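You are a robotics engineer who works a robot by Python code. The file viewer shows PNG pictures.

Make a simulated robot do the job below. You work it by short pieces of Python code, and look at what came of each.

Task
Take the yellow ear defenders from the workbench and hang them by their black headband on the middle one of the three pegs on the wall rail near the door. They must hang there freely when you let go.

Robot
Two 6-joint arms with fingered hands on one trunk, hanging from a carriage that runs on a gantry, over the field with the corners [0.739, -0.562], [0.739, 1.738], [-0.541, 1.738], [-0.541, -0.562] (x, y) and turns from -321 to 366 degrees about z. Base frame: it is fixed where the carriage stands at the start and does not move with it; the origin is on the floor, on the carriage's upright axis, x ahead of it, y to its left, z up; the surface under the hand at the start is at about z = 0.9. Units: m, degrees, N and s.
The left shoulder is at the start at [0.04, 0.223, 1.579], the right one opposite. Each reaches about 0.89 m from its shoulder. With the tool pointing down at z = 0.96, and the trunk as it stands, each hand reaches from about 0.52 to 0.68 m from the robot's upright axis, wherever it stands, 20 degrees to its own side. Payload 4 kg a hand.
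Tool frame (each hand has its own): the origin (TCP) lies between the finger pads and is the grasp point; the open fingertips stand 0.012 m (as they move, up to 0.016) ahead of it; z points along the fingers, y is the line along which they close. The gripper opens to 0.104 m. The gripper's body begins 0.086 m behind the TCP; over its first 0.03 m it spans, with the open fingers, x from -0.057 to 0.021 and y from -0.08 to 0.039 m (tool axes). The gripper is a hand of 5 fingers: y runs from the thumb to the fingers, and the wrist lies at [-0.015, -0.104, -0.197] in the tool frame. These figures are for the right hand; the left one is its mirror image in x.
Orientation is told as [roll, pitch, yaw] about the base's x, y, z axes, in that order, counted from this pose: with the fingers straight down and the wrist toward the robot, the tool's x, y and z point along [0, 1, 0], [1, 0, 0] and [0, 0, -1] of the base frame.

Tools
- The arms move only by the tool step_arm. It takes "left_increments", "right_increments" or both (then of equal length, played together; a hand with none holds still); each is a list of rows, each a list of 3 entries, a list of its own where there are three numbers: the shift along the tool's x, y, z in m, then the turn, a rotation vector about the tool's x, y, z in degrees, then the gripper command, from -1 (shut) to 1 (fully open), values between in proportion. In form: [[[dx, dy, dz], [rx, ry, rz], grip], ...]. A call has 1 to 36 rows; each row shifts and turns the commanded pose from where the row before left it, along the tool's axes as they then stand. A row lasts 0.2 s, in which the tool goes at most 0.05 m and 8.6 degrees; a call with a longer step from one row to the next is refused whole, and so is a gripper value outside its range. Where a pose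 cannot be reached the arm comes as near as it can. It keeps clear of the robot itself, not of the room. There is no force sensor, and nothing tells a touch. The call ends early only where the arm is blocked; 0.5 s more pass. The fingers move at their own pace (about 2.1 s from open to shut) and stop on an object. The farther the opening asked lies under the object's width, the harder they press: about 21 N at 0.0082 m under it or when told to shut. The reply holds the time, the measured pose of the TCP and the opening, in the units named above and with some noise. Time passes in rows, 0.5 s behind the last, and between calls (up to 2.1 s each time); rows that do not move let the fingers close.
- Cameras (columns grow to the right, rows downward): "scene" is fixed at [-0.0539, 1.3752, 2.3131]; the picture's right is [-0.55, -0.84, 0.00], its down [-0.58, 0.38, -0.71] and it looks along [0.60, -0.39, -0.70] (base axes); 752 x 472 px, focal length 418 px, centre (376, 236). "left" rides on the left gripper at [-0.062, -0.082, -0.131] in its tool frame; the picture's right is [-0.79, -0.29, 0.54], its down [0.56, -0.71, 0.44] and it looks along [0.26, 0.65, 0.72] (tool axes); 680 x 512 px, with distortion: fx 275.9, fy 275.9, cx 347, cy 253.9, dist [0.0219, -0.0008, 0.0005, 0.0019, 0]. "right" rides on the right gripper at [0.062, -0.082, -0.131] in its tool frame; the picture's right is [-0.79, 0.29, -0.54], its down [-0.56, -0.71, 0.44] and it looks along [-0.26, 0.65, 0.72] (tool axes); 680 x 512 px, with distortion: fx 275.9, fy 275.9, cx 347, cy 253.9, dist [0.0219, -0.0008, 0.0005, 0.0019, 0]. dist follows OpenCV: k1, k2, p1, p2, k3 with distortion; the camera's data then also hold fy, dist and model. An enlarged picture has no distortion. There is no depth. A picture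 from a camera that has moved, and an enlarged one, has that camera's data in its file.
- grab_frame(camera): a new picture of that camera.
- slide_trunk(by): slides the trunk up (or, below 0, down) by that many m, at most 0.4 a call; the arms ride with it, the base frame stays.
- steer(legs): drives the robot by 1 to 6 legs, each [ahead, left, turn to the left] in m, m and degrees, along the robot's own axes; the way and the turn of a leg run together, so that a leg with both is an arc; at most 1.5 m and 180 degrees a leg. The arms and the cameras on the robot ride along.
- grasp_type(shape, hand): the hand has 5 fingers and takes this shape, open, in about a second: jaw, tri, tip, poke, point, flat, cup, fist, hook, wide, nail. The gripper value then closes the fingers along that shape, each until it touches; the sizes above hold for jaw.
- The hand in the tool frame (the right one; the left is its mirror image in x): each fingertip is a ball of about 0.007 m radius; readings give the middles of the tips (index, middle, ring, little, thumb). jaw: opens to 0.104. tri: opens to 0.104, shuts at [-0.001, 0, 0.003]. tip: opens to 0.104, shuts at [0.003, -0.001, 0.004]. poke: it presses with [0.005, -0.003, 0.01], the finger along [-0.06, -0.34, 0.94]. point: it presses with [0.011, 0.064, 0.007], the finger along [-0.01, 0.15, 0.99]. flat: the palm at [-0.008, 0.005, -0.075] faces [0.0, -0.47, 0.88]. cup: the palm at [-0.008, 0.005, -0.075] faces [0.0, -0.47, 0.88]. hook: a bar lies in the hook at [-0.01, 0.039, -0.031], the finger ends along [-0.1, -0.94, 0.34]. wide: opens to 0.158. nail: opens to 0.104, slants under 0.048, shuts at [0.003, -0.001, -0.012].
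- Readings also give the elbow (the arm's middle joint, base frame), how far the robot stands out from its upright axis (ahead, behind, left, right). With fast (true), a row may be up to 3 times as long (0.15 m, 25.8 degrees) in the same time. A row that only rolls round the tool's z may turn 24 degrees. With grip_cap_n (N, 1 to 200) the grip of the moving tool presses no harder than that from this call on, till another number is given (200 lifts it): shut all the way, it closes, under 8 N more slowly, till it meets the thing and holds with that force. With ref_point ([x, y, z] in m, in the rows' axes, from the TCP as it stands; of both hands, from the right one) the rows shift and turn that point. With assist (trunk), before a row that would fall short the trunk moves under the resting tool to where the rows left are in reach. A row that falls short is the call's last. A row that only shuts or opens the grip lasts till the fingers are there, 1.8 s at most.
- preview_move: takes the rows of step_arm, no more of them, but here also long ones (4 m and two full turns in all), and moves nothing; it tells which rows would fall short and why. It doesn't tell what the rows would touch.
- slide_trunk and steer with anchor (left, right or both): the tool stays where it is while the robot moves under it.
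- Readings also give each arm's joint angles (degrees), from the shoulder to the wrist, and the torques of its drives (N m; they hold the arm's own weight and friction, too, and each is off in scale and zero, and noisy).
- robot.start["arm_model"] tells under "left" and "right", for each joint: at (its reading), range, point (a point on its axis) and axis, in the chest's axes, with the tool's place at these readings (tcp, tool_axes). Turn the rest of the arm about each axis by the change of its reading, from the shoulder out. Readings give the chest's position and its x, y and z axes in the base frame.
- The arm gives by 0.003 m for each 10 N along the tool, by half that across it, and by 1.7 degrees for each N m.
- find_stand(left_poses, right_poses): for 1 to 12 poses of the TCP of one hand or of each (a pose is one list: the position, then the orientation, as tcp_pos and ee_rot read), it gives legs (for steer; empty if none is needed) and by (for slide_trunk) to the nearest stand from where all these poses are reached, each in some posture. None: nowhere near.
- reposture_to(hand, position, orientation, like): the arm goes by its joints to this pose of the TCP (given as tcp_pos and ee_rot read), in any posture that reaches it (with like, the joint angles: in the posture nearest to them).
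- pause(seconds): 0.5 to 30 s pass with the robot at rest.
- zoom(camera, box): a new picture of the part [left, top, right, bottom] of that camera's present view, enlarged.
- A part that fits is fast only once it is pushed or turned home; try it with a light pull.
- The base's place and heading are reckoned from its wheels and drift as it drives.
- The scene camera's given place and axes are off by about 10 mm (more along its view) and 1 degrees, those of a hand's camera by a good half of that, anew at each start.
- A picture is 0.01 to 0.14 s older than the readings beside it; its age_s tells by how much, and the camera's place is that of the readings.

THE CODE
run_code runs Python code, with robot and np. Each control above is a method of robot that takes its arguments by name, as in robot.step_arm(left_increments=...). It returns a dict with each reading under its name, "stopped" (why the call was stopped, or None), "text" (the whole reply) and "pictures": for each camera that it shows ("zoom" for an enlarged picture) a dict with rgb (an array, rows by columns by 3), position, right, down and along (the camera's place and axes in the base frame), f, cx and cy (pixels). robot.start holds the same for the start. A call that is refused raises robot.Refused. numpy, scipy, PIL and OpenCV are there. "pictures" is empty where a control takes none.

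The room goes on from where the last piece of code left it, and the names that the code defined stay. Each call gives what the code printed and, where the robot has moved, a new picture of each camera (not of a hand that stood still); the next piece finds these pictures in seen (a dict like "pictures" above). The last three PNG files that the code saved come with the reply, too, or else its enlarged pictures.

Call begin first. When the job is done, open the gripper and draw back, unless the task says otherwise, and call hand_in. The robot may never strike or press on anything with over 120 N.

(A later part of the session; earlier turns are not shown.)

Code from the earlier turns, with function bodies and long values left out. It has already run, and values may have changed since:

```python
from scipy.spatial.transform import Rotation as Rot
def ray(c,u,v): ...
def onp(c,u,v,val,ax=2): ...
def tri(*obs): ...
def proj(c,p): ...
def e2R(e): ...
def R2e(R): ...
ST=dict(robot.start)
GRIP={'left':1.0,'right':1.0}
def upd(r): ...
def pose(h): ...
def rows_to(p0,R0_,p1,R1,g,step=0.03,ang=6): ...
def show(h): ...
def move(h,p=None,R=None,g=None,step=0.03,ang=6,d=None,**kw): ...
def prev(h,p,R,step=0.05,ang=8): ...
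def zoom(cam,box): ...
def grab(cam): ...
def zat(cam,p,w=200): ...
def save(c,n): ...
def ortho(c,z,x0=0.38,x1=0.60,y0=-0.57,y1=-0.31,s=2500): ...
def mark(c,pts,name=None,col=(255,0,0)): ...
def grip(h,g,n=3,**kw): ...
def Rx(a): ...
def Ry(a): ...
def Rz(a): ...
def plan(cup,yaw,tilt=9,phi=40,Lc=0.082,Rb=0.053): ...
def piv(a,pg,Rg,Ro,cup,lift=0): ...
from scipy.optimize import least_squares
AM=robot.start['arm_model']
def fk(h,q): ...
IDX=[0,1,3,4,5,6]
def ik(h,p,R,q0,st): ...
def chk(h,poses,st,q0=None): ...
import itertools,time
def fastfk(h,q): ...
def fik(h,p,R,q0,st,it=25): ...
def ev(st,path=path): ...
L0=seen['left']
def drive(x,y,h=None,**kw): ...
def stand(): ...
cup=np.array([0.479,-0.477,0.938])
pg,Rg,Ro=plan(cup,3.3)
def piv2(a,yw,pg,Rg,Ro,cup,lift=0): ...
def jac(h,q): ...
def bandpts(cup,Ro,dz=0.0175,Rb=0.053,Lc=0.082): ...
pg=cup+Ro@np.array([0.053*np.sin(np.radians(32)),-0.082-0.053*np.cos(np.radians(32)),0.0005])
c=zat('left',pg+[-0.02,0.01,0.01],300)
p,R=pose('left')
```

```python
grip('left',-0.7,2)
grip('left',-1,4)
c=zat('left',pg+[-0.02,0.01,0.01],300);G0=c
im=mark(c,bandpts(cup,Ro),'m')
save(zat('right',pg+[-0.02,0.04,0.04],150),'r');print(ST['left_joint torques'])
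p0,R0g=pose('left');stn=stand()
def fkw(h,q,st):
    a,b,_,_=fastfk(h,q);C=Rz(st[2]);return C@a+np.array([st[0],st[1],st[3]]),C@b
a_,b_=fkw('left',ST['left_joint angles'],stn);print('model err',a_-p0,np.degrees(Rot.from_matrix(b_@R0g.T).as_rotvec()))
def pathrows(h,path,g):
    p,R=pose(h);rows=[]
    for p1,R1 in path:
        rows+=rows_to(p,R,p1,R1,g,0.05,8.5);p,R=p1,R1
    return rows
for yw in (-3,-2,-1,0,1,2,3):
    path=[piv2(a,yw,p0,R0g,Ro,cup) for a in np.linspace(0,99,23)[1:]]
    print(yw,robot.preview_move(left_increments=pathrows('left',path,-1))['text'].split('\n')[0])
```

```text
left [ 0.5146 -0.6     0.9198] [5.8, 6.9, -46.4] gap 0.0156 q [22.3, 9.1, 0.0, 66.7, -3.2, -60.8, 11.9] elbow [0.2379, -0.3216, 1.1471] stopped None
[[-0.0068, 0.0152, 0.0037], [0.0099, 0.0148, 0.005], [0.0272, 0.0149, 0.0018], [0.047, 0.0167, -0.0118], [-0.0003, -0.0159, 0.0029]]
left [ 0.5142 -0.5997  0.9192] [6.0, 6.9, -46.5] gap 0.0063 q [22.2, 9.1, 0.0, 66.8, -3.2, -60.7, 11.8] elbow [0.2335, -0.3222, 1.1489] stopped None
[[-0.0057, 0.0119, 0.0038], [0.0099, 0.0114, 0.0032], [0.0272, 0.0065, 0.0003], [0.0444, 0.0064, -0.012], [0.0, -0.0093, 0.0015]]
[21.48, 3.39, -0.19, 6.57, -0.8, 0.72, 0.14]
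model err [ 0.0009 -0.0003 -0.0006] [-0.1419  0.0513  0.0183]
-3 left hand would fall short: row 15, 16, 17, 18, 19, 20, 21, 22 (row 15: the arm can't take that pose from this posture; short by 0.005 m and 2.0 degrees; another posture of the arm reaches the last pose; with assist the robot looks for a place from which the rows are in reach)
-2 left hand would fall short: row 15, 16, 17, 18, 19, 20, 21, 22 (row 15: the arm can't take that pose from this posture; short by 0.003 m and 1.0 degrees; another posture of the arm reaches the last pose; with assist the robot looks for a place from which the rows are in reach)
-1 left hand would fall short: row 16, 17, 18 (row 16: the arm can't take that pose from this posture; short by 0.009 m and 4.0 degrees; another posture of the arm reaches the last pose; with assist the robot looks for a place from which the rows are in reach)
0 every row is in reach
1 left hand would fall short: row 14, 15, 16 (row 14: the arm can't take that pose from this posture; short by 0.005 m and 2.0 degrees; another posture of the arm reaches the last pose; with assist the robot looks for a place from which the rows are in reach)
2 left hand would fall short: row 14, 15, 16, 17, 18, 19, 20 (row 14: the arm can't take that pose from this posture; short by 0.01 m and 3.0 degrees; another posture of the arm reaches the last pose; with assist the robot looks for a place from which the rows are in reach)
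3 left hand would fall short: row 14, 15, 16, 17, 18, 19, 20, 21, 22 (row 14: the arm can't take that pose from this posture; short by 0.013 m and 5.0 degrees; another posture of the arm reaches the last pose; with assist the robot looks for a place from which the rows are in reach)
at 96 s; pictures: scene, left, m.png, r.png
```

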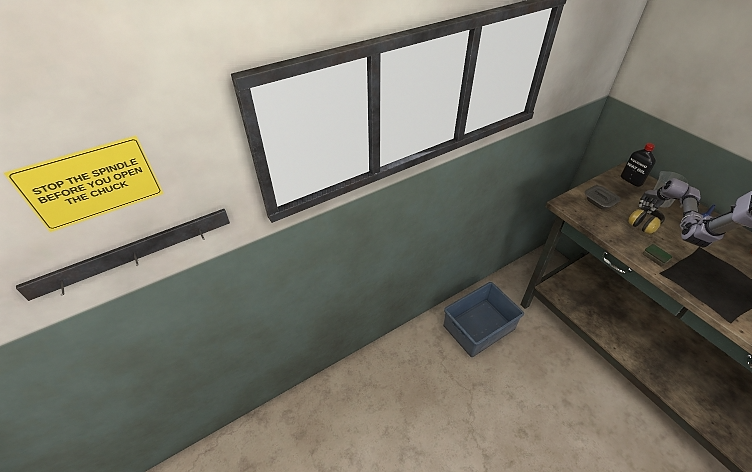

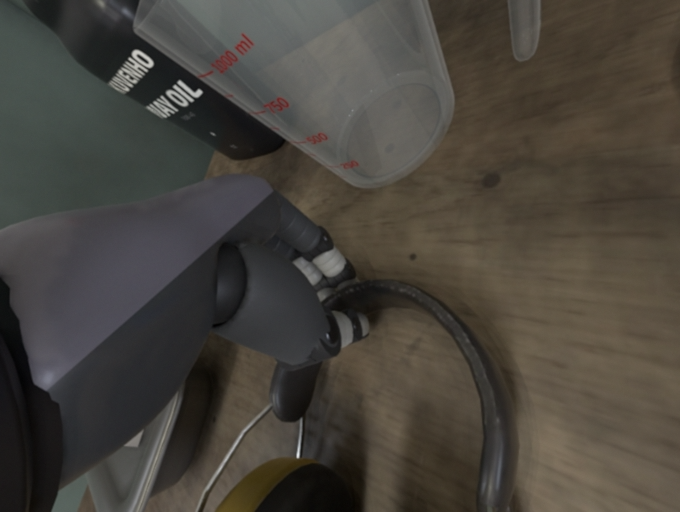

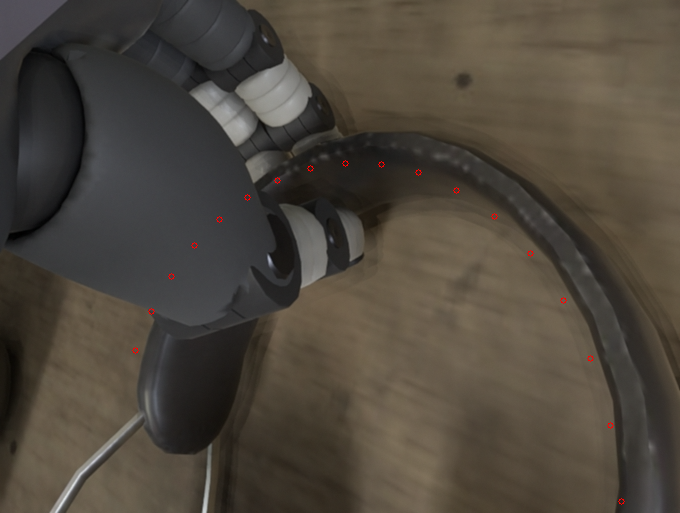

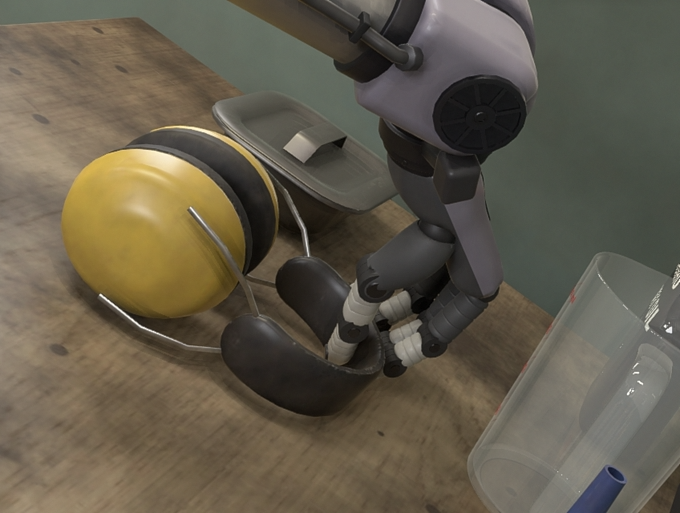

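```python
def runpath(h,path,**kw):
    rows=pathrows(h,path,GRIP[h])
    for i in range(0,len(rows),36):
        r=upd(robot.step_arm(**{h+'_increments':rows[i:i+36]},**kw))
        if r['stopped'] or 'short' in r['text']: print(r['text'][:600]);break
    show(h);print(ST[h+'_fingertips']);return r
runpath('left',[piv2(a,0,p0,R0g,Ro,cup) for a in [1,2.5]+list(np.arange(4.5,45.1,2.25))])
GB=[int(x) for x in (220,230,594,512)]
save(zoom('left',GB),'m')
save(zat('right',cup+[0,-0.03,0.06],170),'r')
```

```text
left [ 0.5128 -0.5767  1.0167] [-25.1, -26.8, -40.4] gap 0.0051 q [-3.9, 24.8, 0.0, 96.2, 20.7, -23.6, 28.5] elbow [0.2431, -0.1473, 1.1367] stopped None
[[-0.0064, 0.0101, 0.003], [0.0095, 0.0095, 0.0036], [0.0264, 0.0065, 0.0004], [0.0444, 0.0064, -0.012], [0.001, -0.0105, 0.0028]]
at 104 s; pictures: scene, left, m.png, r.png
```

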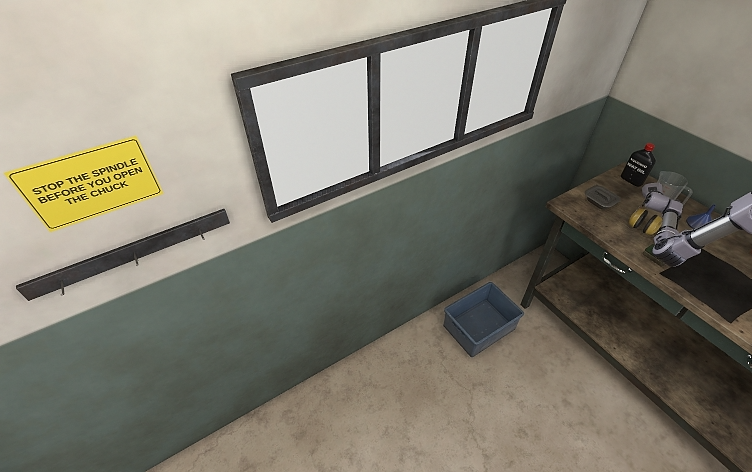

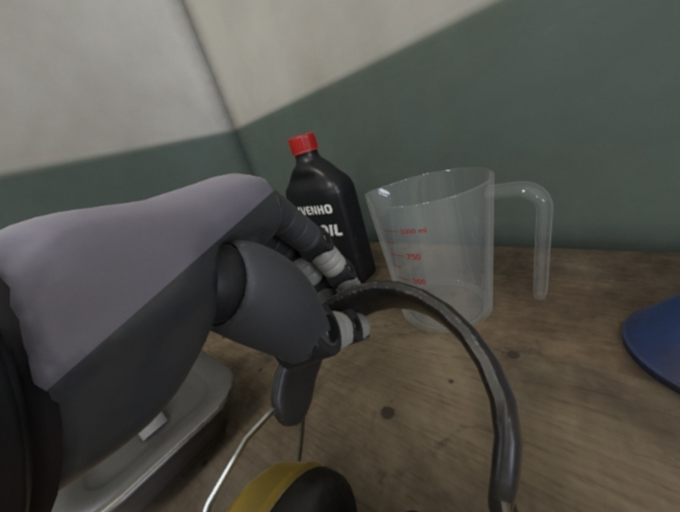

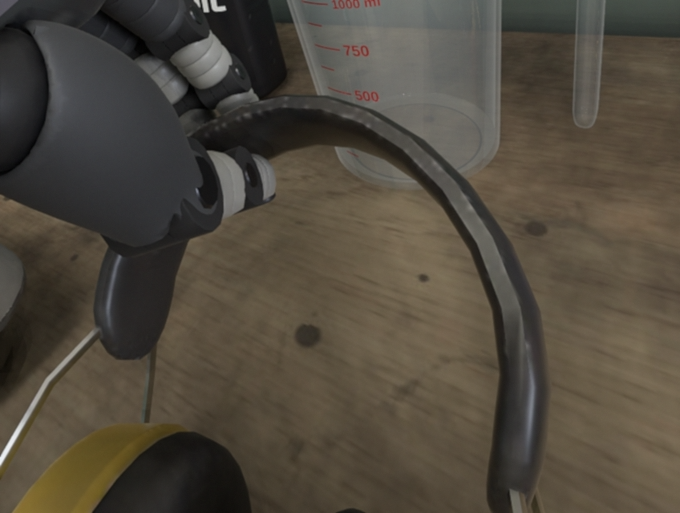

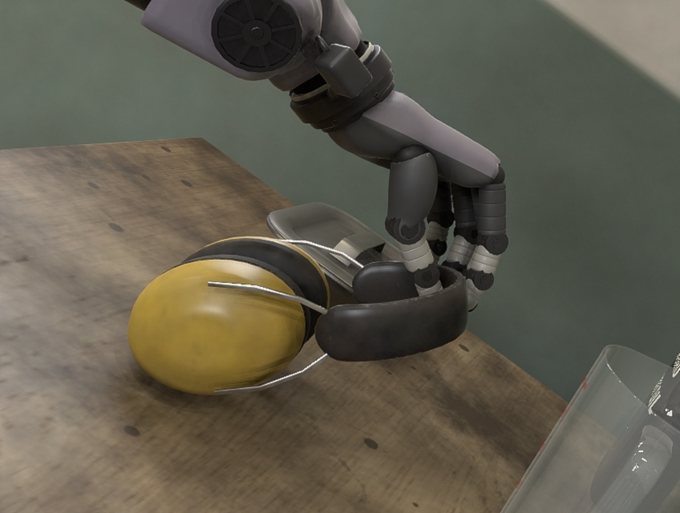

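```python
cup_t=R0g.T@(cup-p0)   # cup centre in the tool frame
qa=np.array(ST['left_joint angles']);stn=stand()
pa,Ra=pose('left');fa,FRa=fkw('left',qa,stn)
def fkc(q):
    a,b=fkw('left',q,stn);return a+(pa-fa),(Ra@FRa.T)@b
pe,Re=piv2(81,0,p0,R0g,Ro,cup,0.002)
qb,e,_=fik('left',pe,Re,[-14,29,0,86,20,29,47],stn);print(qb,e)
path=[]
for s in np.linspace(0,1,11)[1:]:
    a=45+36*s
    pn,Rn=piv2(a,0,p0,R0g,Ro,cup,0.002*s)
    q=qa+(qb-qa)*s
    # keep j5 and j7 on the line, fit the others
    def f(x):
        qq=q.copy();qq[[0,1,3,5]]=x;p,R=fkc(qq)
        return np.r_[(p+R@cup_t-(pn+Rn@cup_t))*[8,8,30],Rot.from_matrix(R@Rn.T).as_rotvec()]
    q[[0,1,3,5]]=least_squares(f,q[[0,1,3,5]]).x
    p,R=fkc(q);path.append((p,R))
    print(round(a),np.round(q[IDX]),p+R@cup_t-(pn+Rn@cup_t),np.degrees(Rot.from_matrix(R@Rn.T).as_rotvec()))
path+=[piv2(a,0,p0,R0g,Ro,cup,0.002+(a-81)/18*0.035) for a in (84,87,90,93,96,99)]
print(robot.preview_move(left_increments=pathrows('left',path,-1))['text'])
```

```text
[-15.3967  28.6888   0.      89.1153  22.6896  27.3188  44.2819] 9.125228156766224e-07
49 [ -6.  26.  97.  21. -19.  30.] [-0.0001 -0.0001 -0.    ] [ 0.1678 -0.3137  0.0963]
52 [ -7.  27.  97.  21. -14.  32.] [-0.0002 -0.0004 -0.    ] [ 0.3736 -0.6424 -0.029 ]
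56 [-9. 27. 97. 21. -9. 33.] [-0.0002 -0.0006 -0.    ] [ 0.5073 -0.8921 -0.1625]
59 [-11.  28.  97.  21.  -4.  35.] [-0.0003 -0.0007 -0.    ] [ 0.5695 -1.0574 -0.2869]
63 [-12.  29.  96.  22.   1.  36.] [-0.0003 -0.0008 -0.    ] [ 0.5649 -1.1329 -0.3835]
67 [-13.  29.  95.  22.   6.  38.] [-0.0003 -0.0008 -0.0001] [ 0.504  -1.1133 -0.4344]
70 [-14.  29.  94.  22.  12.  40.] [-0.0002 -0.0007 -0.    ] [ 0.4026 -0.9961 -0.4256]
74 [-15.  29.  93.  22.  17.  41.] [-0.0002 -0.0005 -0.    ] [ 0.2796 -0.7827 -0.3496]
77 [-15.  29.  91.  22.  22.  43.] [-0.0001 -0.0003 -0.    ] [ 0.1523 -0.4803 -0.2061]
81 [-15.  29.  89.  23.  27.  44.] [-0.     -0.0001 -0.    ] [ 0.034  -0.1015 -0.0009]
every row is in reach
left fingertips at the last pose, as now bent (base frame): [[0.509, -0.479, 1.125], [0.521, -0.478, 1.115], [0.531, -0.474, 1.101], [0.544, -0.461, 1.09], [0.501, -0.479, 1.106]]
at 106 s; pictures: scene
```

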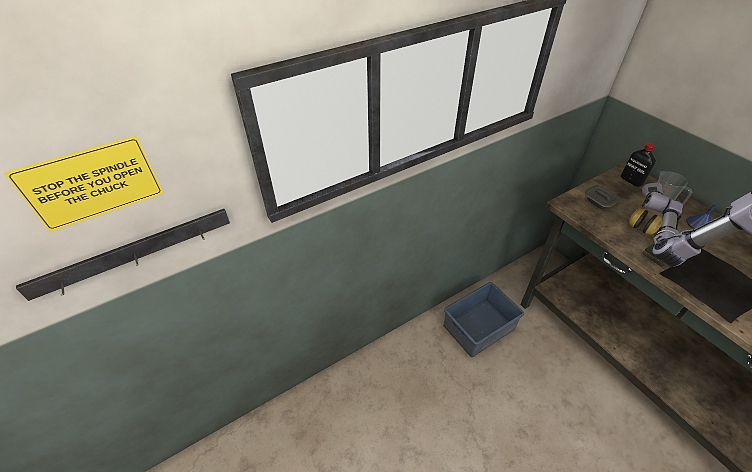

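```python
runpath('left',path)
upd(robot.pause(seconds=1))
save(zoom('left',GB),'m')
save(zat('right',cup+[0,0,0.10],190),'r')
print(ST['left_finger_gap'],ST['left_joint torques'])
```

```text
left [ 0.5079 -0.4736  1.1133] [-89.8, -50.3, 3.2] gap 0.0056 q [-16.6, 28.9, 0.0, 85.5, 26.9, 48.1, 49.0] elbow [0.2289, -0.0796, 1.1529] stopped None
[[-0.0061, 0.0089, 0.0031], [0.0095, 0.0095, 0.0036], [0.0262, 0.0075, 0.0009], [0.0444, 0.0064, -0.012], [0.0015, -0.0097, 0.0025]]
0.0053 [7.14, 8.14, -0.2, 6.26, -0.71, 1.36, 0.16]
at 113 s; pictures: scene, left, m.png, r.png
```

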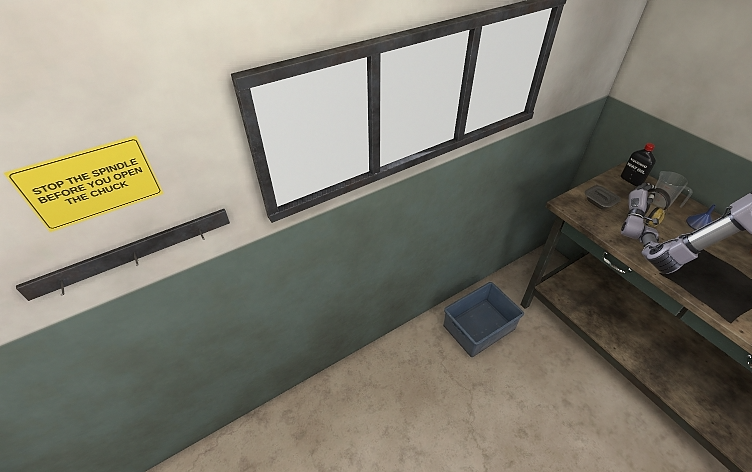

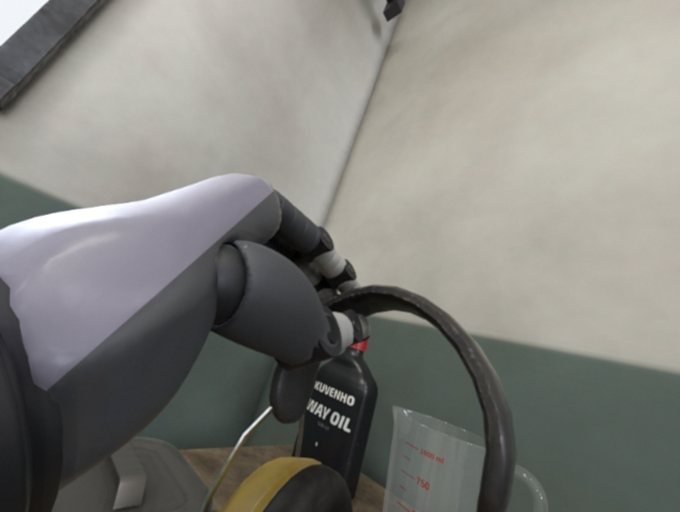

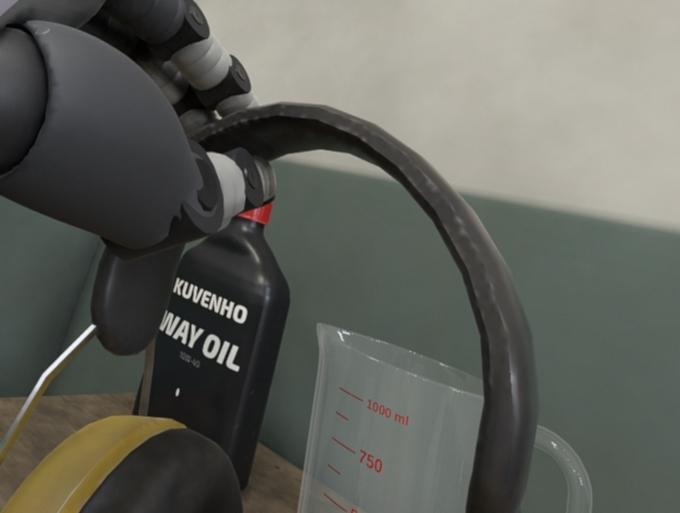

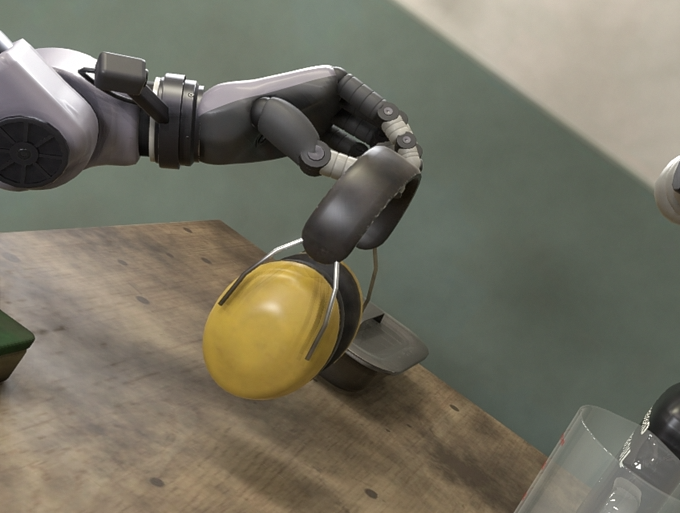

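```python
r=upd(robot.slide_trunk(by=0.15));show('left');stn=stand();print(stn)
pc,Rc=pose('left')
Rh=Rz(86.7)@Rc;print(R2e(Rh),Rh)
def torel(p,R,st): C=Rz(st[2]);return C.T@(np.array(p)-[st[0],st[1],st[3]]),C.T@R
def interp(a,b,n):
    rv=Rot.from_matrix(a[1].T@b[1]).as_rotvec()
    return [(a[0]+(b[0]-a[0])*s,a[1]@Rot.from_rotvec(rv*s).as_matrix()) for s in np.linspace(0,1,n+1)[1:]]
Z=(0,0,0,0);rgL=np.array(AM['left']['range'])[IDX]
out=[]
for st in itertools.product([0.3,0.38,0.46,0.54],[1.0,1.1,1.2,1.3,1.4],[-15,0,15,30],[1.60]):
    a=torel(pc,Rc,stn);b=torel([0.93,1.54,1.39],Rh,st);c_=torel([1.07,1.54,1.39],Rh,st)
    q=np.array(ST['left_joint angles']);qs=[];ds=[];ok=True
    for p,R in interp(a,b,10)+interp(b,c_,4):
        q,e,el=fik('left',p,R,q,Z)
        if e>3e-3: ok=False;break
        qs.append(q[IDX]);ds.append(np.linalg.det(jac('left',q)))
    if ok:
        qs=np.array(qs);out.append((round(-max(ds),2),round(min((qs-rgL[:,0]).min(),(rgL[:,1]-qs).min())),st,np.round(qs[9]),np.round(qs[-1])))
out.sort(key=lambda o:-o[0])
for o in out[:20]: print(*o)
```

```text
left [ 0.5058 -0.4731  1.2624] [-89.8, -50.3, 3.2] gap 0.0053 q [-16.6, 28.8, 0.0, 85.4, 26.8, 48.1, 49.0] elbow [0.2287, -0.0821, 1.3012] stopped None
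(-0.104, -0.2839, np.float64(-61.02052363193037), 1.6007)
[-89.8 -50.3  89.9] [[-0.0021  0.0011  1.    ]
 [ 0.7694  0.6388  0.0009]
 [-0.6388  0.7694 -0.0022]]
1.03 36 (0.3, 1.1, -15, 1.6) [-17.  55. 108. 107.  63. -21.] [ 16.  36.  78.  87.  38. -16.]
0.98 16 (0.46, 1.0, 30, 1.6) [ 17.  -0.  80. -11.  21.  58.] [42. -7. 41. -4. 34. 44.]
0.96 29 (0.3, 1.2, -15, 1.6) [ -9.  36. 115. 100.  54. -38.] [ 17.  25.  85.  87.  39. -30.]
0.92 42 (0.3, 1.0, -15, 1.6) [-22.  66.  96. 109.  65.  -3.] [21. 41. 61. 72. 36.  7.]
0.92 6 (0.46, 1.1, 30, 1.6) [  9. -13.  90. -25.  20.  58.] [ 31. -17.  59.  -6.  27.  36.]
0.9 16 (0.38, 1.2, -15, 1.6) [-25.  41. 128.  99.  65. -36.] [  2.  31. 104.  97.  47. -37.]
0.87 27 (0.3, 1.3, -15, 1.6) [ -3.  13. 117.  88.  43. -48.] [ 20.  12.  87.  78.  38. -37.]
0.83 41 (0.38, 1.0, 0, 1.6) [ -8.  47. 103.  95.  43. -12.] [24. 27. 71. 60. 27.  5.]
0.83 30 (0.38, 1.1, 0, 1.6) [ -8.  34. 114.  96.  40. -30.] [ 19.  18.  85.  74.  26. -19.]
0.8 35 (0.3, 1.1, 0, 1.6) [  7.  25. 100.  88.  30. -28.] [38. 12. 55. 44. 31.  7.]
0.8 30 (0.46, 1.0, 0, 1.6) [-29.  63. 114. 102.  64.  -7.] [  5.  38.  92.  87.  33. -11.]
0.8 18 (0.46, 1.1, 0, 1.6) [-24.  44. 126.  97.  54. -25.] [  4.  27. 104.  91.  32. -29.]
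0.75 15 (0.38, 1.3, -15, 1.6) [-17.  10. 129.  84.  44. -48.] [  6.  13. 106.  86.  41. -46.]
0.73 12 (0.3, 1.4, -15, 1.6) [  1. -11. 112.  63.  33. -44.] [ 24.  -3.  82.  64.  40. -36.]
0.72 7 (0.54, 1.1, 30, 1.6) [ -3.  -9. 103. -26.  19.  65.] [ 17. -16.  78. -18.  21.  49.]
0.7 19 (0.54, 1.0, 30, 1.6) [ 5.  6. 95. -4. 17. 58.] [26. -4. 67. -9. 24. 53.]
0.68 24 (0.38, 1.1, -15, 1.6) [-38.  69. 120. 111.  85. -15.] [ -2.  46.  97. 102.  50. -23.]
0.67 25 (0.3, 1.2, 0, 1.6) [  7.   9. 105.  82.  26. -39.] [34.  2. 65. 50. 30. -9.]
0.66 24 (0.38, 1.2, 0, 1.6) [ -6.  13. 120.  88.  30. -42.] [ 18.   6.  91.  71.  25. -30.]
0.63 7 (0.46, 1.2, -15, 1.6) [-40.  44. 137.  93.  75. -33.] [-13.  37. 119. 100.  57. -38.]
at 118 s; pictures: scene, right, left
```

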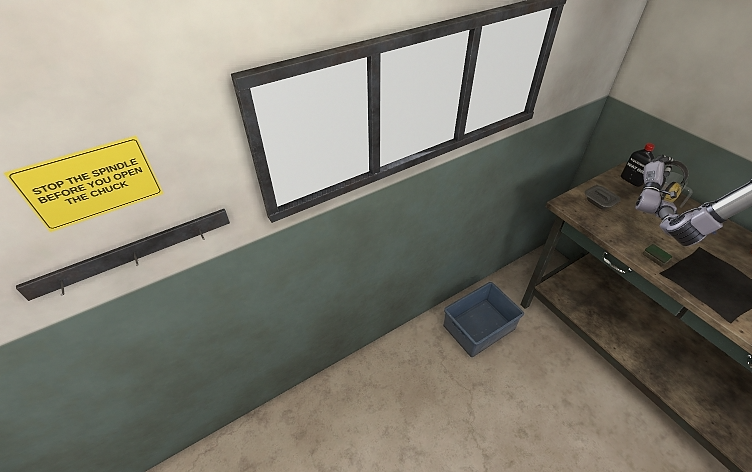

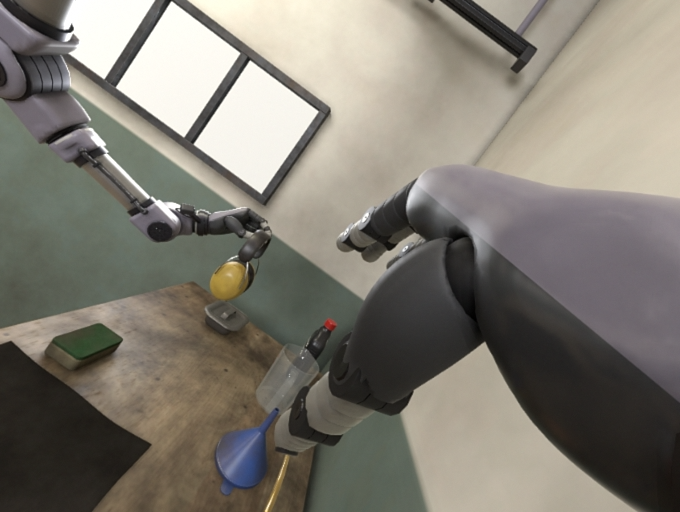

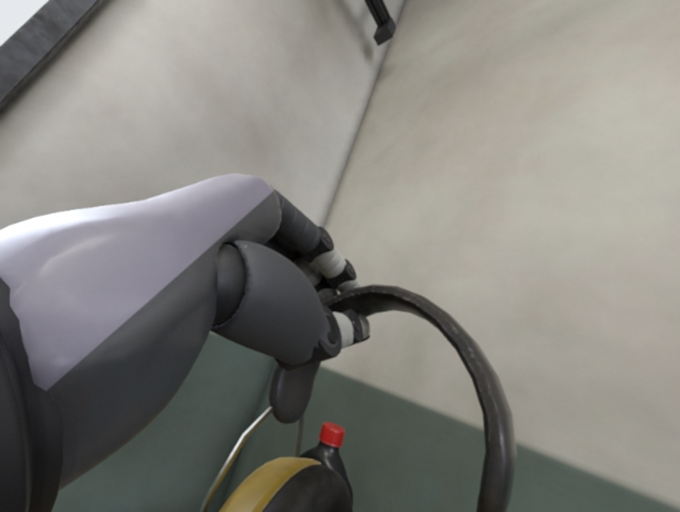

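```python
drive(-0.05,0.45,-12)
show('left');show('right');print(ST['left_fingertips'])
stn=stand()
tgt=(0.35,1.08,-12,1.6)
b=torel([0.88,1.54,1.385],Rh,tgt);C=Rz(stn[2])
pt=C@b[0]+[stn[0],stn[1],stn[3]];Rt=C@b[1]
print(pt,R2e(Rt));print(prev('left',pt,Rt,0.02,4))
```

```text
robot [-0.047, 0.4358, -11.1] [-0.0464, 0.4384, 1.6016] None
left [0.4931 0.7827 1.2636] [-89.8, -50.3, 53.1] gap 0.0058 q [-16.6, 28.9, 0.0, 85.6, 26.9, 48.0, 48.9] elbow [0.0126, 0.8236, 1.3035] stopped None
right [0.2881 0.2152 1.3511] [0.0, -44.8, 64.2] gap 0.0974 q [-8.3, 53.9, 0.0, 133.1, 117.4, -47.0, -57.5] elbow [-0.1007, -0.0609, 1.3965] stopped None
[[-0.006, 0.0101, 0.003], [0.0095, 0.0095, 0.0036], [0.026, 0.0062, 0.0], [0.0444, 0.0064, -0.012], [0.0001, -0.0096, 0.0029]]
[0.4772 0.9057 1.3866] [-89.8    -50.3     90.6957]
every row is in reach
left fingertips at the last pose, as now bent (base frame): [[0.481, 0.906, 1.398], [0.481, 0.918, 1.388], [0.478, 0.928, 1.374], [0.466, 0.941, 1.363], [0.481, 0.897, 1.379]]
at 126 s; pictures: scene, right, left
```

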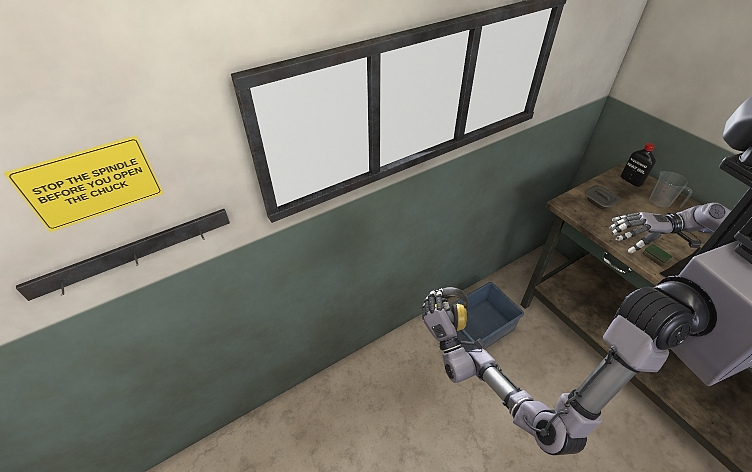

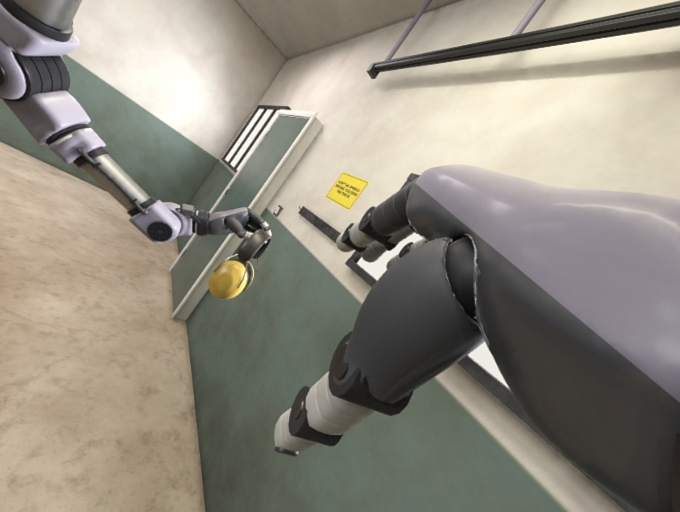

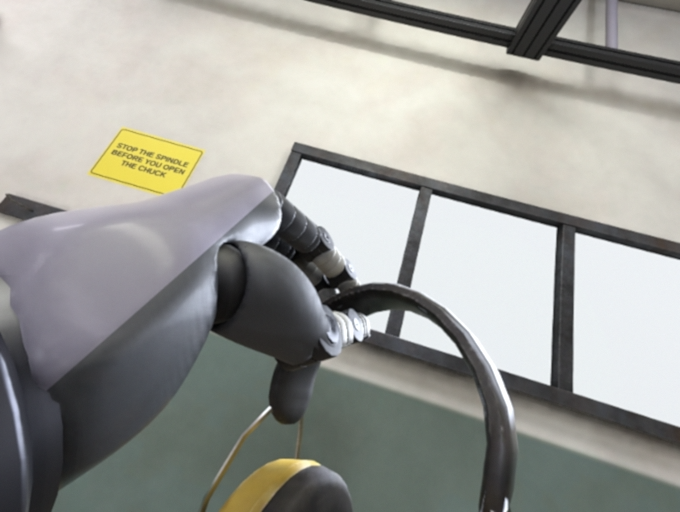

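```python
move('left',pt,Rt,step=0.012,ang=2.5)
drive(0.34,1.08)
show('left');show('right');print(ST['left_fingertips'])
```

```text
left [0.4789 0.9057 1.3871] [-89.3, -50.1, 90.2] gap 0.0053 q [-36.6, 67.7, 0.0, 119.5, 109.0, 81.1, -14.0] elbow [0.0448, 0.9726, 1.4786] stopped None
robot [0.3312, 1.0722, -10.8] [0.3285, 1.0735, 1.6004] None
left [0.8519 1.5421 1.3872] [-89.3, -50.1, 90.3] gap 0.0052 q [-36.7, 67.7, 0.0, 119.5, 109.0, 81.1, -13.9] elbow [0.4209, 1.6062, 1.4763] stopped None
right [0.6628 0.8508 1.3521] [-0.2, -44.8, 64.4] gap 0.0974 q [-8.3, 53.9, 0.0, 133.1, 117.4, -47.0, -57.5] elbow [0.2715, 0.5721, 1.3967] stopped None
[[-0.0061, 0.0087, 0.0032], [0.0095, 0.0095, 0.0036], [0.025, 0.0071, -0.0001], [0.0444, 0.0064, -0.012], [0.0001, -0.0096, 0.0029]]
at 137 s; pictures: scene, right, left
```

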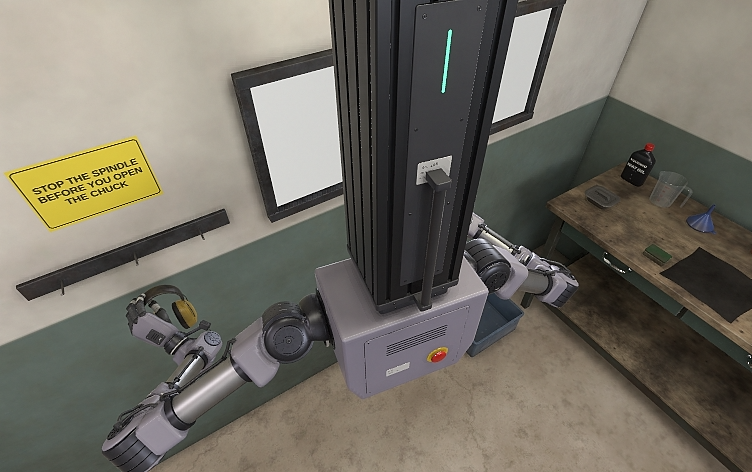

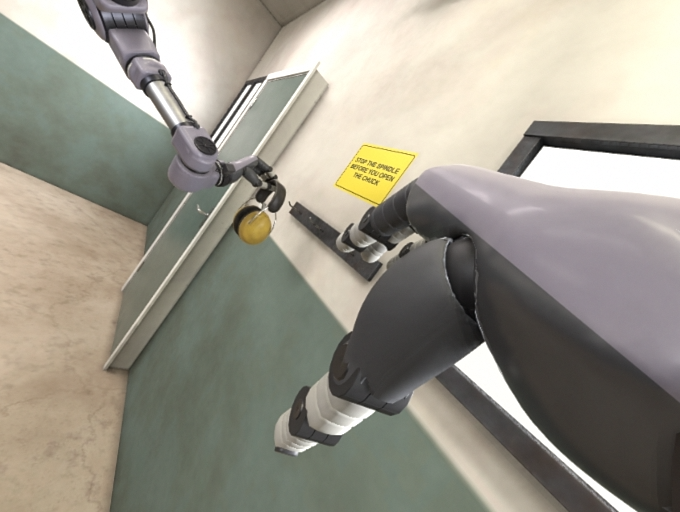

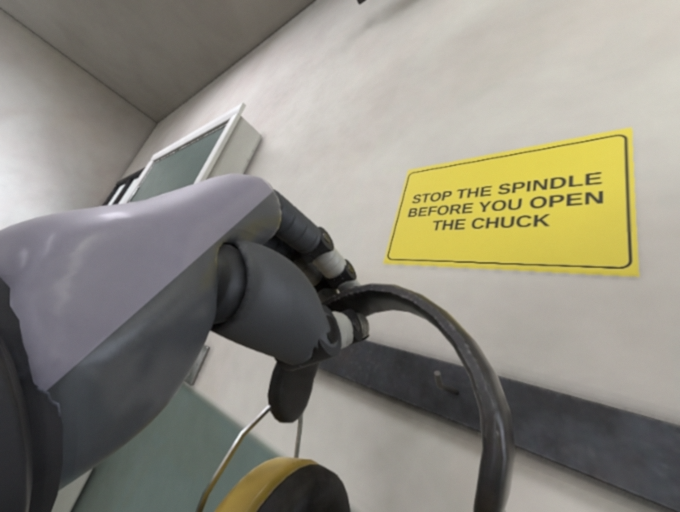

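```python
PEG=np.array([1.06,1.52,1.37])
A1=zoom('left',[385,340,495,423]);save(A1,'A1')
print(prev('right',[0.83,1.08,1.33],[0,-55,60]))
move('right',[0.83,1.08,1.33],[0,-55,60])
B1=zat('right',PEG,130);save(B1,'B1')
move('left',[0.93,1.62,1.40],Rh,step=0.012,ang=2)
A2=zat('left',PEG,160);save(A2,'A2')
```

```text
right hand would fall short: row 5, 6 (row 5: the arm would meet the robot's body; short by 0.042 m and 2.0 degrees; the last pose is in reach with the trunk moved by -0.3 m; with assist the robot looks for a place from which the rows are in reach)
right fingertips at the last pose, as now bent (base frame): [[0.839, 1.115, 1.372], [0.858, 1.107, 1.376], [0.874, 1.094, 1.378], [0.886, 1.067, 1.386], [0.814, 1.051, 1.28]]
right [0.777  1.007  1.3355] [-0.1, -51.9, 61.4] gap 0.0974 q [5.0, -11.5, 0.0, 121.7, 68.9, -82.5, -53.5] elbow [0.3982, 0.9035, 1.2693] stopped None
left [0.9316 1.62   1.399 ] [-89.6, -50.4, 89.8] gap 0.0049 q [-20.7, 64.9, 0.0, 99.7, 108.2, 62.4, -5.2] elbow [0.4481, 1.5934, 1.4559] stopped None
at 145 s; pictures: scene, right, left, A1.png, B1.png, A2.png
```

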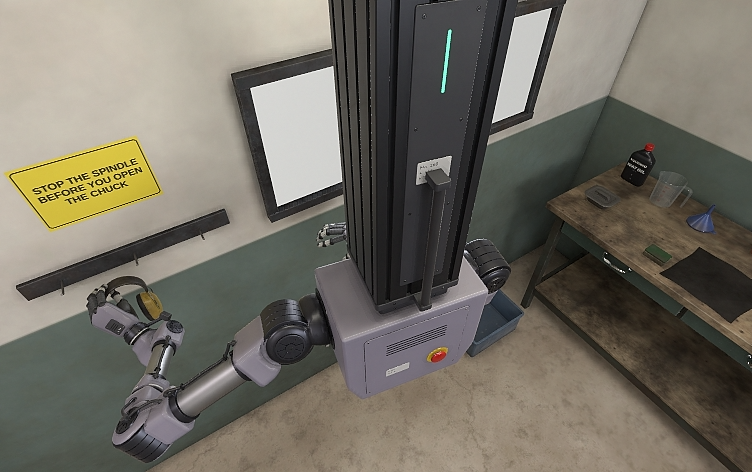

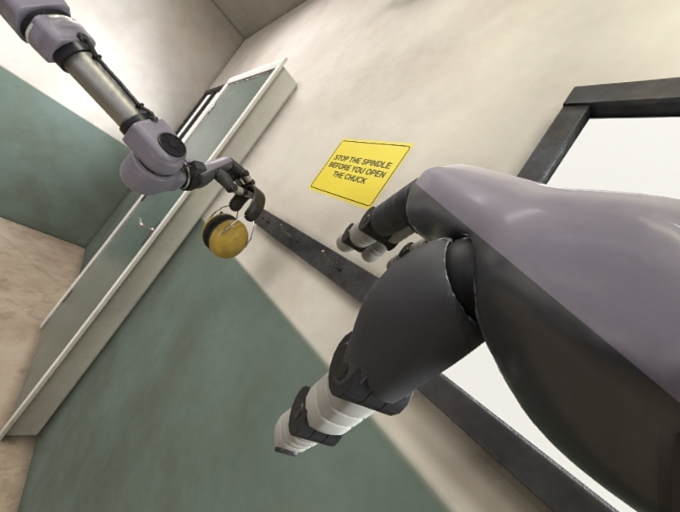

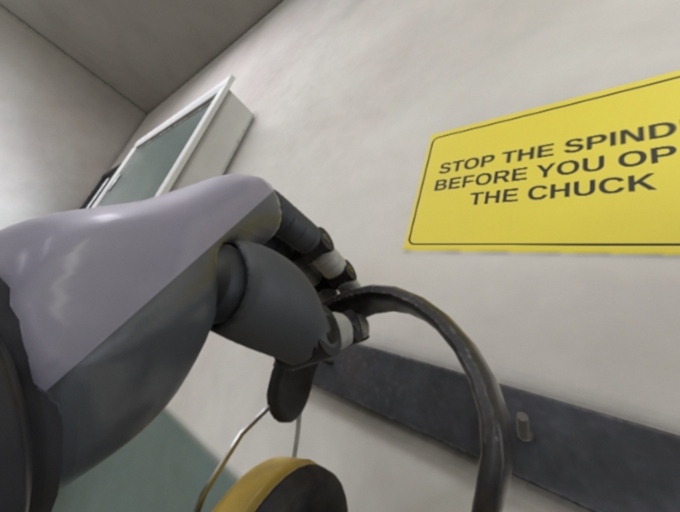

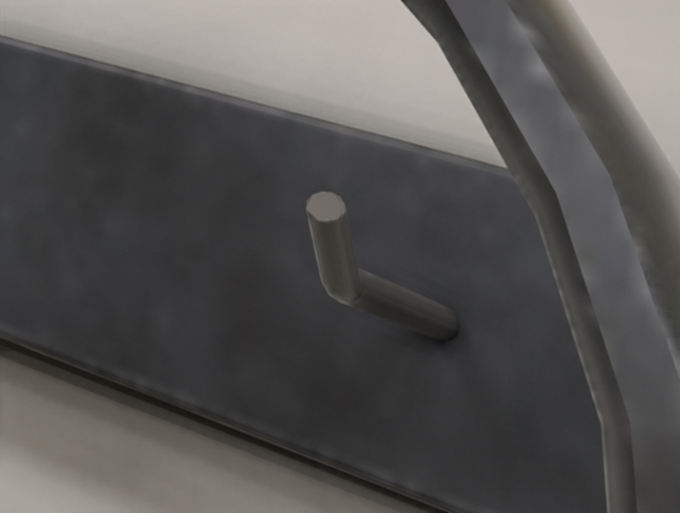

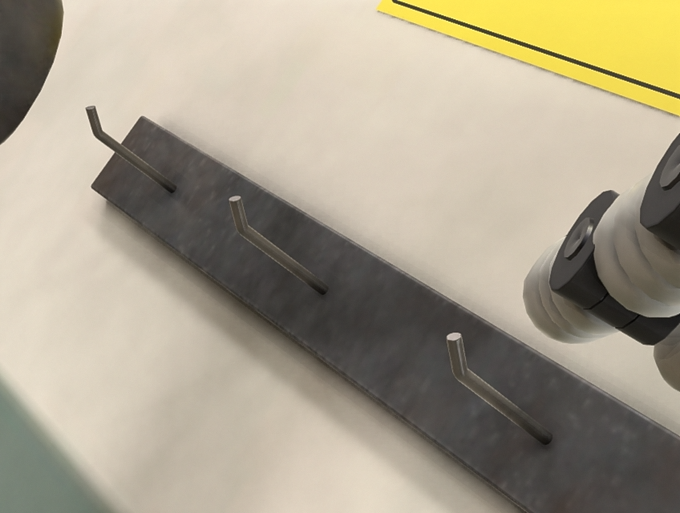

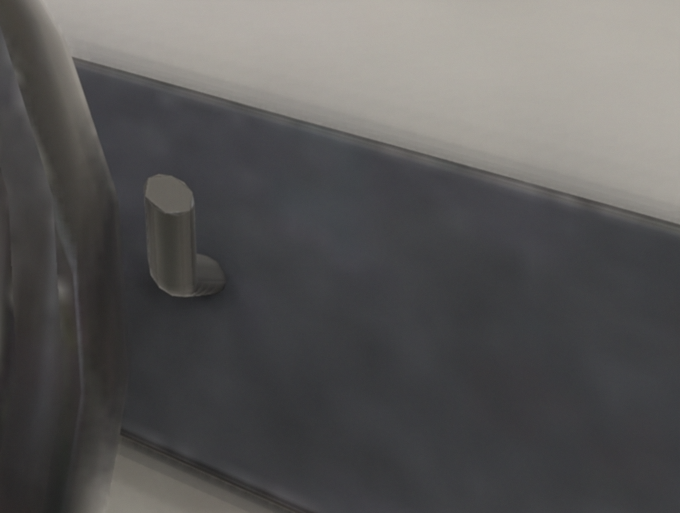

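```python
print('tip',tri((A1,326,206),(A2,169,194)),tri((A1,326,206),(A2,169,194),(B1,236,199)))
print('bend',tri((A1,342,286),(A2,175,275)),tri((A1,342,286),(A2,175,275),(B1,242,230)))
print('root',tri((A1,443,323),(A2,203,274)),tri((A1,443,323),(A2,203,274),(B1,321,288)))
S1=zoom('scene',[85,245,185,335]);save(S1,'S1')
p,R=pose('left')
B2=zat('right',p+[0,-0.03,-0.06],130);save(B2,'B2')
A3=zoom('left',[190,250,540,512]);
Ro_t=R0g.T@Ro
def objpts(p,R,dz): return bandpts(p+R@cup_t,R@Ro_t,dz)
mark(A3,objpts(p,R,0.0175)+objpts(p,R,-0.0175),'A3')
mark(B2,objpts(p,R,0.0175)+objpts(p,R,-0.0175),'B2')
print('apex',objpts(p,R,0)[9]-p,'cup',R@cup_t)
```

```text
tip (array([1.0252, 1.5401, 1.372 ]), array([0.0001, 0.0001])) (array([1.0026, 1.5358, 1.3694]), array([0.0038, 0.0037, 0.0051]))
bend (array([1.0386, 1.5399, 1.361 ]), array([0., 0.])) (array([1.0152, 1.5356, 1.3591]), array([0.0038, 0.0041, 0.0056]))
root (array([1.1025, 1.5407, 1.3593]), array([0.0002, 0.0002])) (array([1.0724, 1.5361, 1.3575]), array([0.0041, 0.0041, 0.0056]))
apex [ 0.0009 -0.0281  0.0089] cup [ 0.0006 -0.0275 -0.1261]
at 148 s; pictures: S1.png, A3.png, B2.png
```

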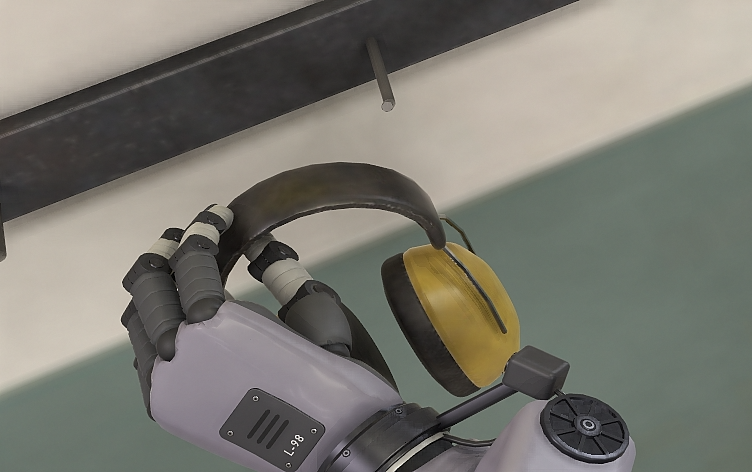

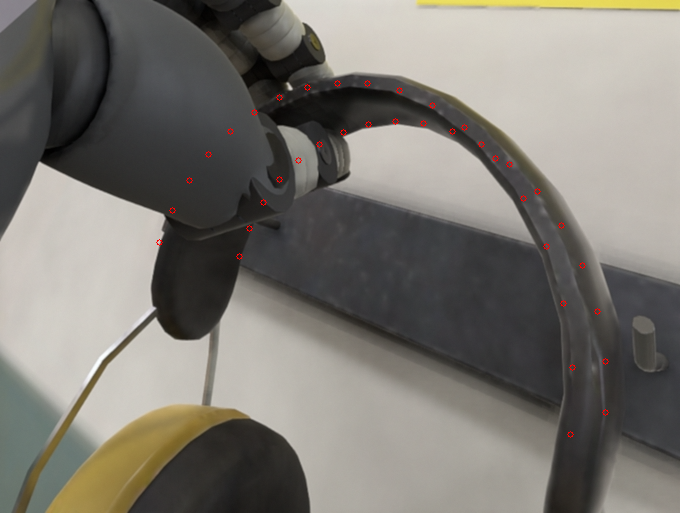

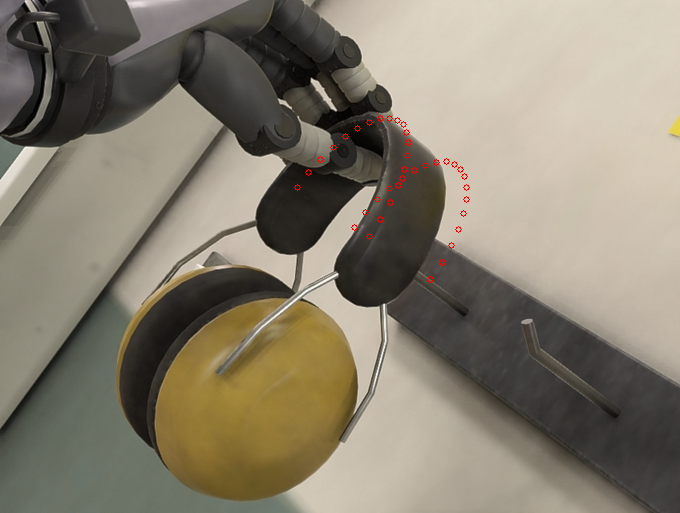

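```python
move('left',[0.965,1.583,1.382],Rh,step=0.008,ang=2)
p,R=pose('left')
A4=zoom('left',[320,260,540,426]);save(A4,'A4')
B3=zat('right',[1.02,1.55,1.34],130);save(B3,'B3')
S2=zoom('scene',[95,235,185,315]);save(S2,'S2')
```

```text
left [0.9665 1.5833 1.3827] [-90.0, -50.2, 89.8] gap 0.0051 q [-8.6, 51.3, 0.0, 96.3, 99.5, 51.4, -11.5] elbow [0.4596, 1.5517, 1.3834] stopped None
at 153 s; pictures: scene, left, A4.png, B3.png, S2.png
```

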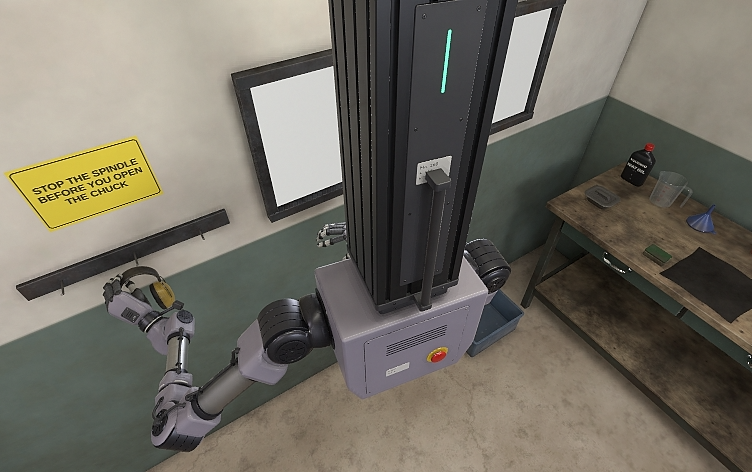

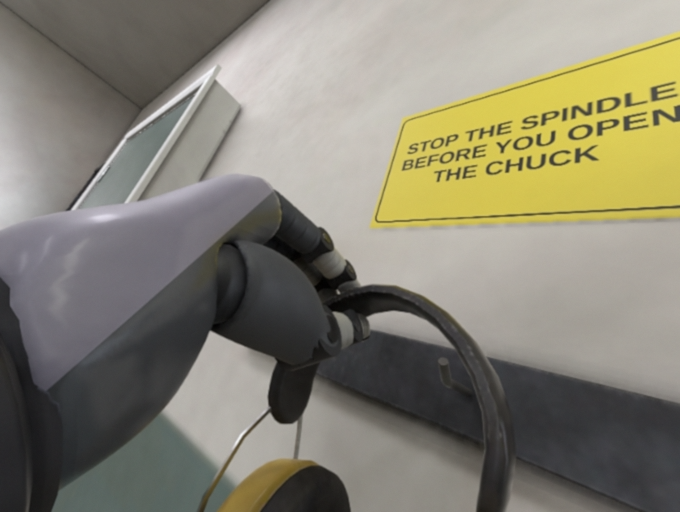

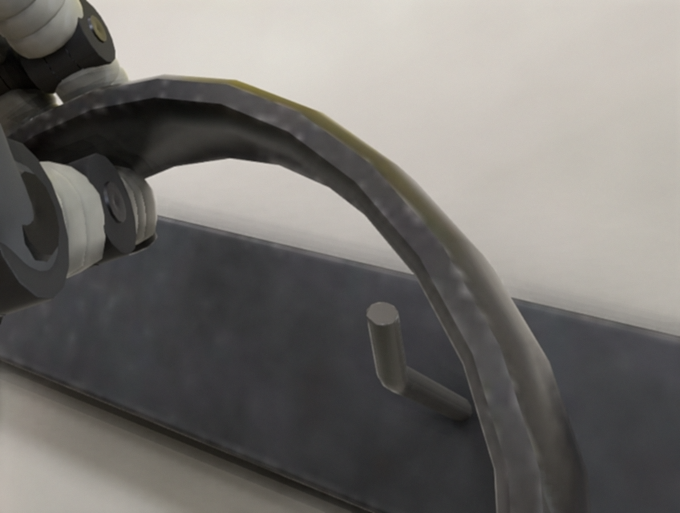

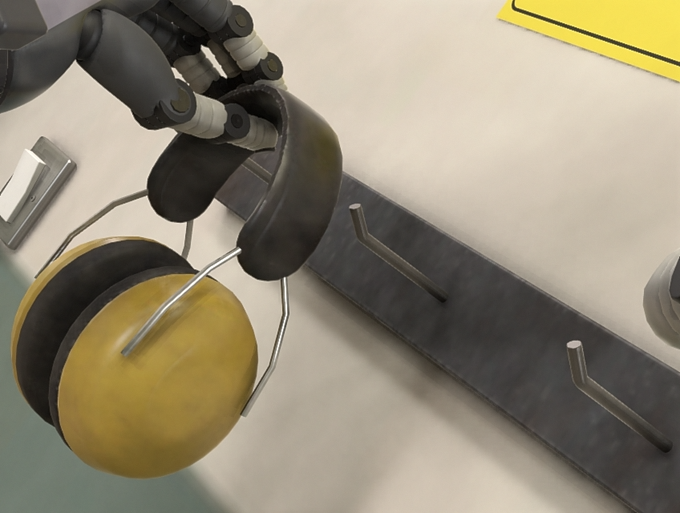

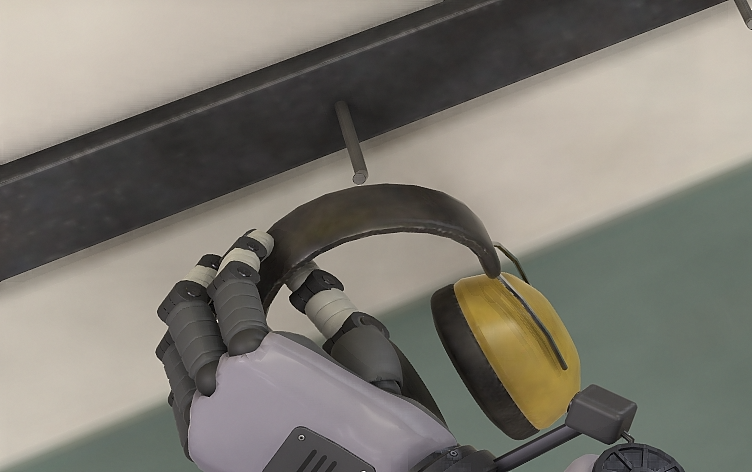

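```python
print('left-only tip',tri((A1,326,206),(A2,169,194),(A4,382,313)))
print('left-only bend',tri((A1,342,286),(A2,175,275),(A4,393,380)))
print('left-only root',tri((A1,443,323),(A2,203,274),(A4,463,408)))
for n,a,b in [('tip',(355,206),(360,179)),('root',(442,296),(340,105)),('wire/band near',(240,250),(499,273)),('wire end near',(125,352),(565,367))]:
    print(n,tri((B3,*a),(S2,*b)))
p,R=pose('left');Ro_w=R@Ro_t;cw=p+R@cup_t
# the same wire points by the bench measurement, in the object's axes
cup0=np.array([0.474,-0.395,0.938]);Ro0=Rz(4.3)@Rx(9)
for n,w in [('wire/band',[0.4273,-0.4697,0.9422]),('wire end',[0.4191,-0.4107,0.9721])]:
    print(n,'model',cw+Ro_w@(Ro0.T@(np.array(w)-cup0)))
print('tcp',p)
print('far wire',onp(B3,245,414,1.53,1),onp(B3,125,352,1.50,1),onp(B3,245,414,1.50,1),onp(B3,240,250,1.503,1),onp(B3,285,279,1.503,1))
print('peg by right',onp(B3,355,206,1.54,1),onp(B3,362,237,1.54,1),onp(B3,442,296,1.54,1))
```

```text
left-only tip (array([1.0199, 1.5394, 1.3725]), array([0.0012, 0.0006, 0.0014]))
left-only bend (array([1.0347, 1.5395, 1.3616]), array([0.001 , 0.0003, 0.0012]))
left-only root (array([1.0989, 1.5401, 1.3602]), array([0.0008, 0.001 , 0.0016]))
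tip (array([1.0069, 1.5194, 1.3763]), array([0.018, 0.018]))
root (array([1.0781, 1.5201, 1.3653]), array([0.0194, 0.0194]))
wire/band near (array([0.9521, 1.4793, 1.3317]), array([0.0181, 0.0181]))
wire end near (array([0.9321, 1.4707, 1.2712]), array([0.0174, 0.0174]))
wire/band model [0.9518 1.5032 1.3261]
wire end model [0.9317 1.4996 1.2627]
tcp [0.9665 1.5833 1.3827]
far wire [1.0139 1.53   1.2514] [0.9318 1.5    1.2555] [0.9964 1.5    1.2562] [0.9491 1.503  1.3185] [0.9751 1.503  1.3182]
peg by right [1.0033 1.54   1.3643] [1.0162 1.54   1.3538] [1.0743 1.54   1.352 ]
at 153 s; pictures: none, as the robot has not moved
```

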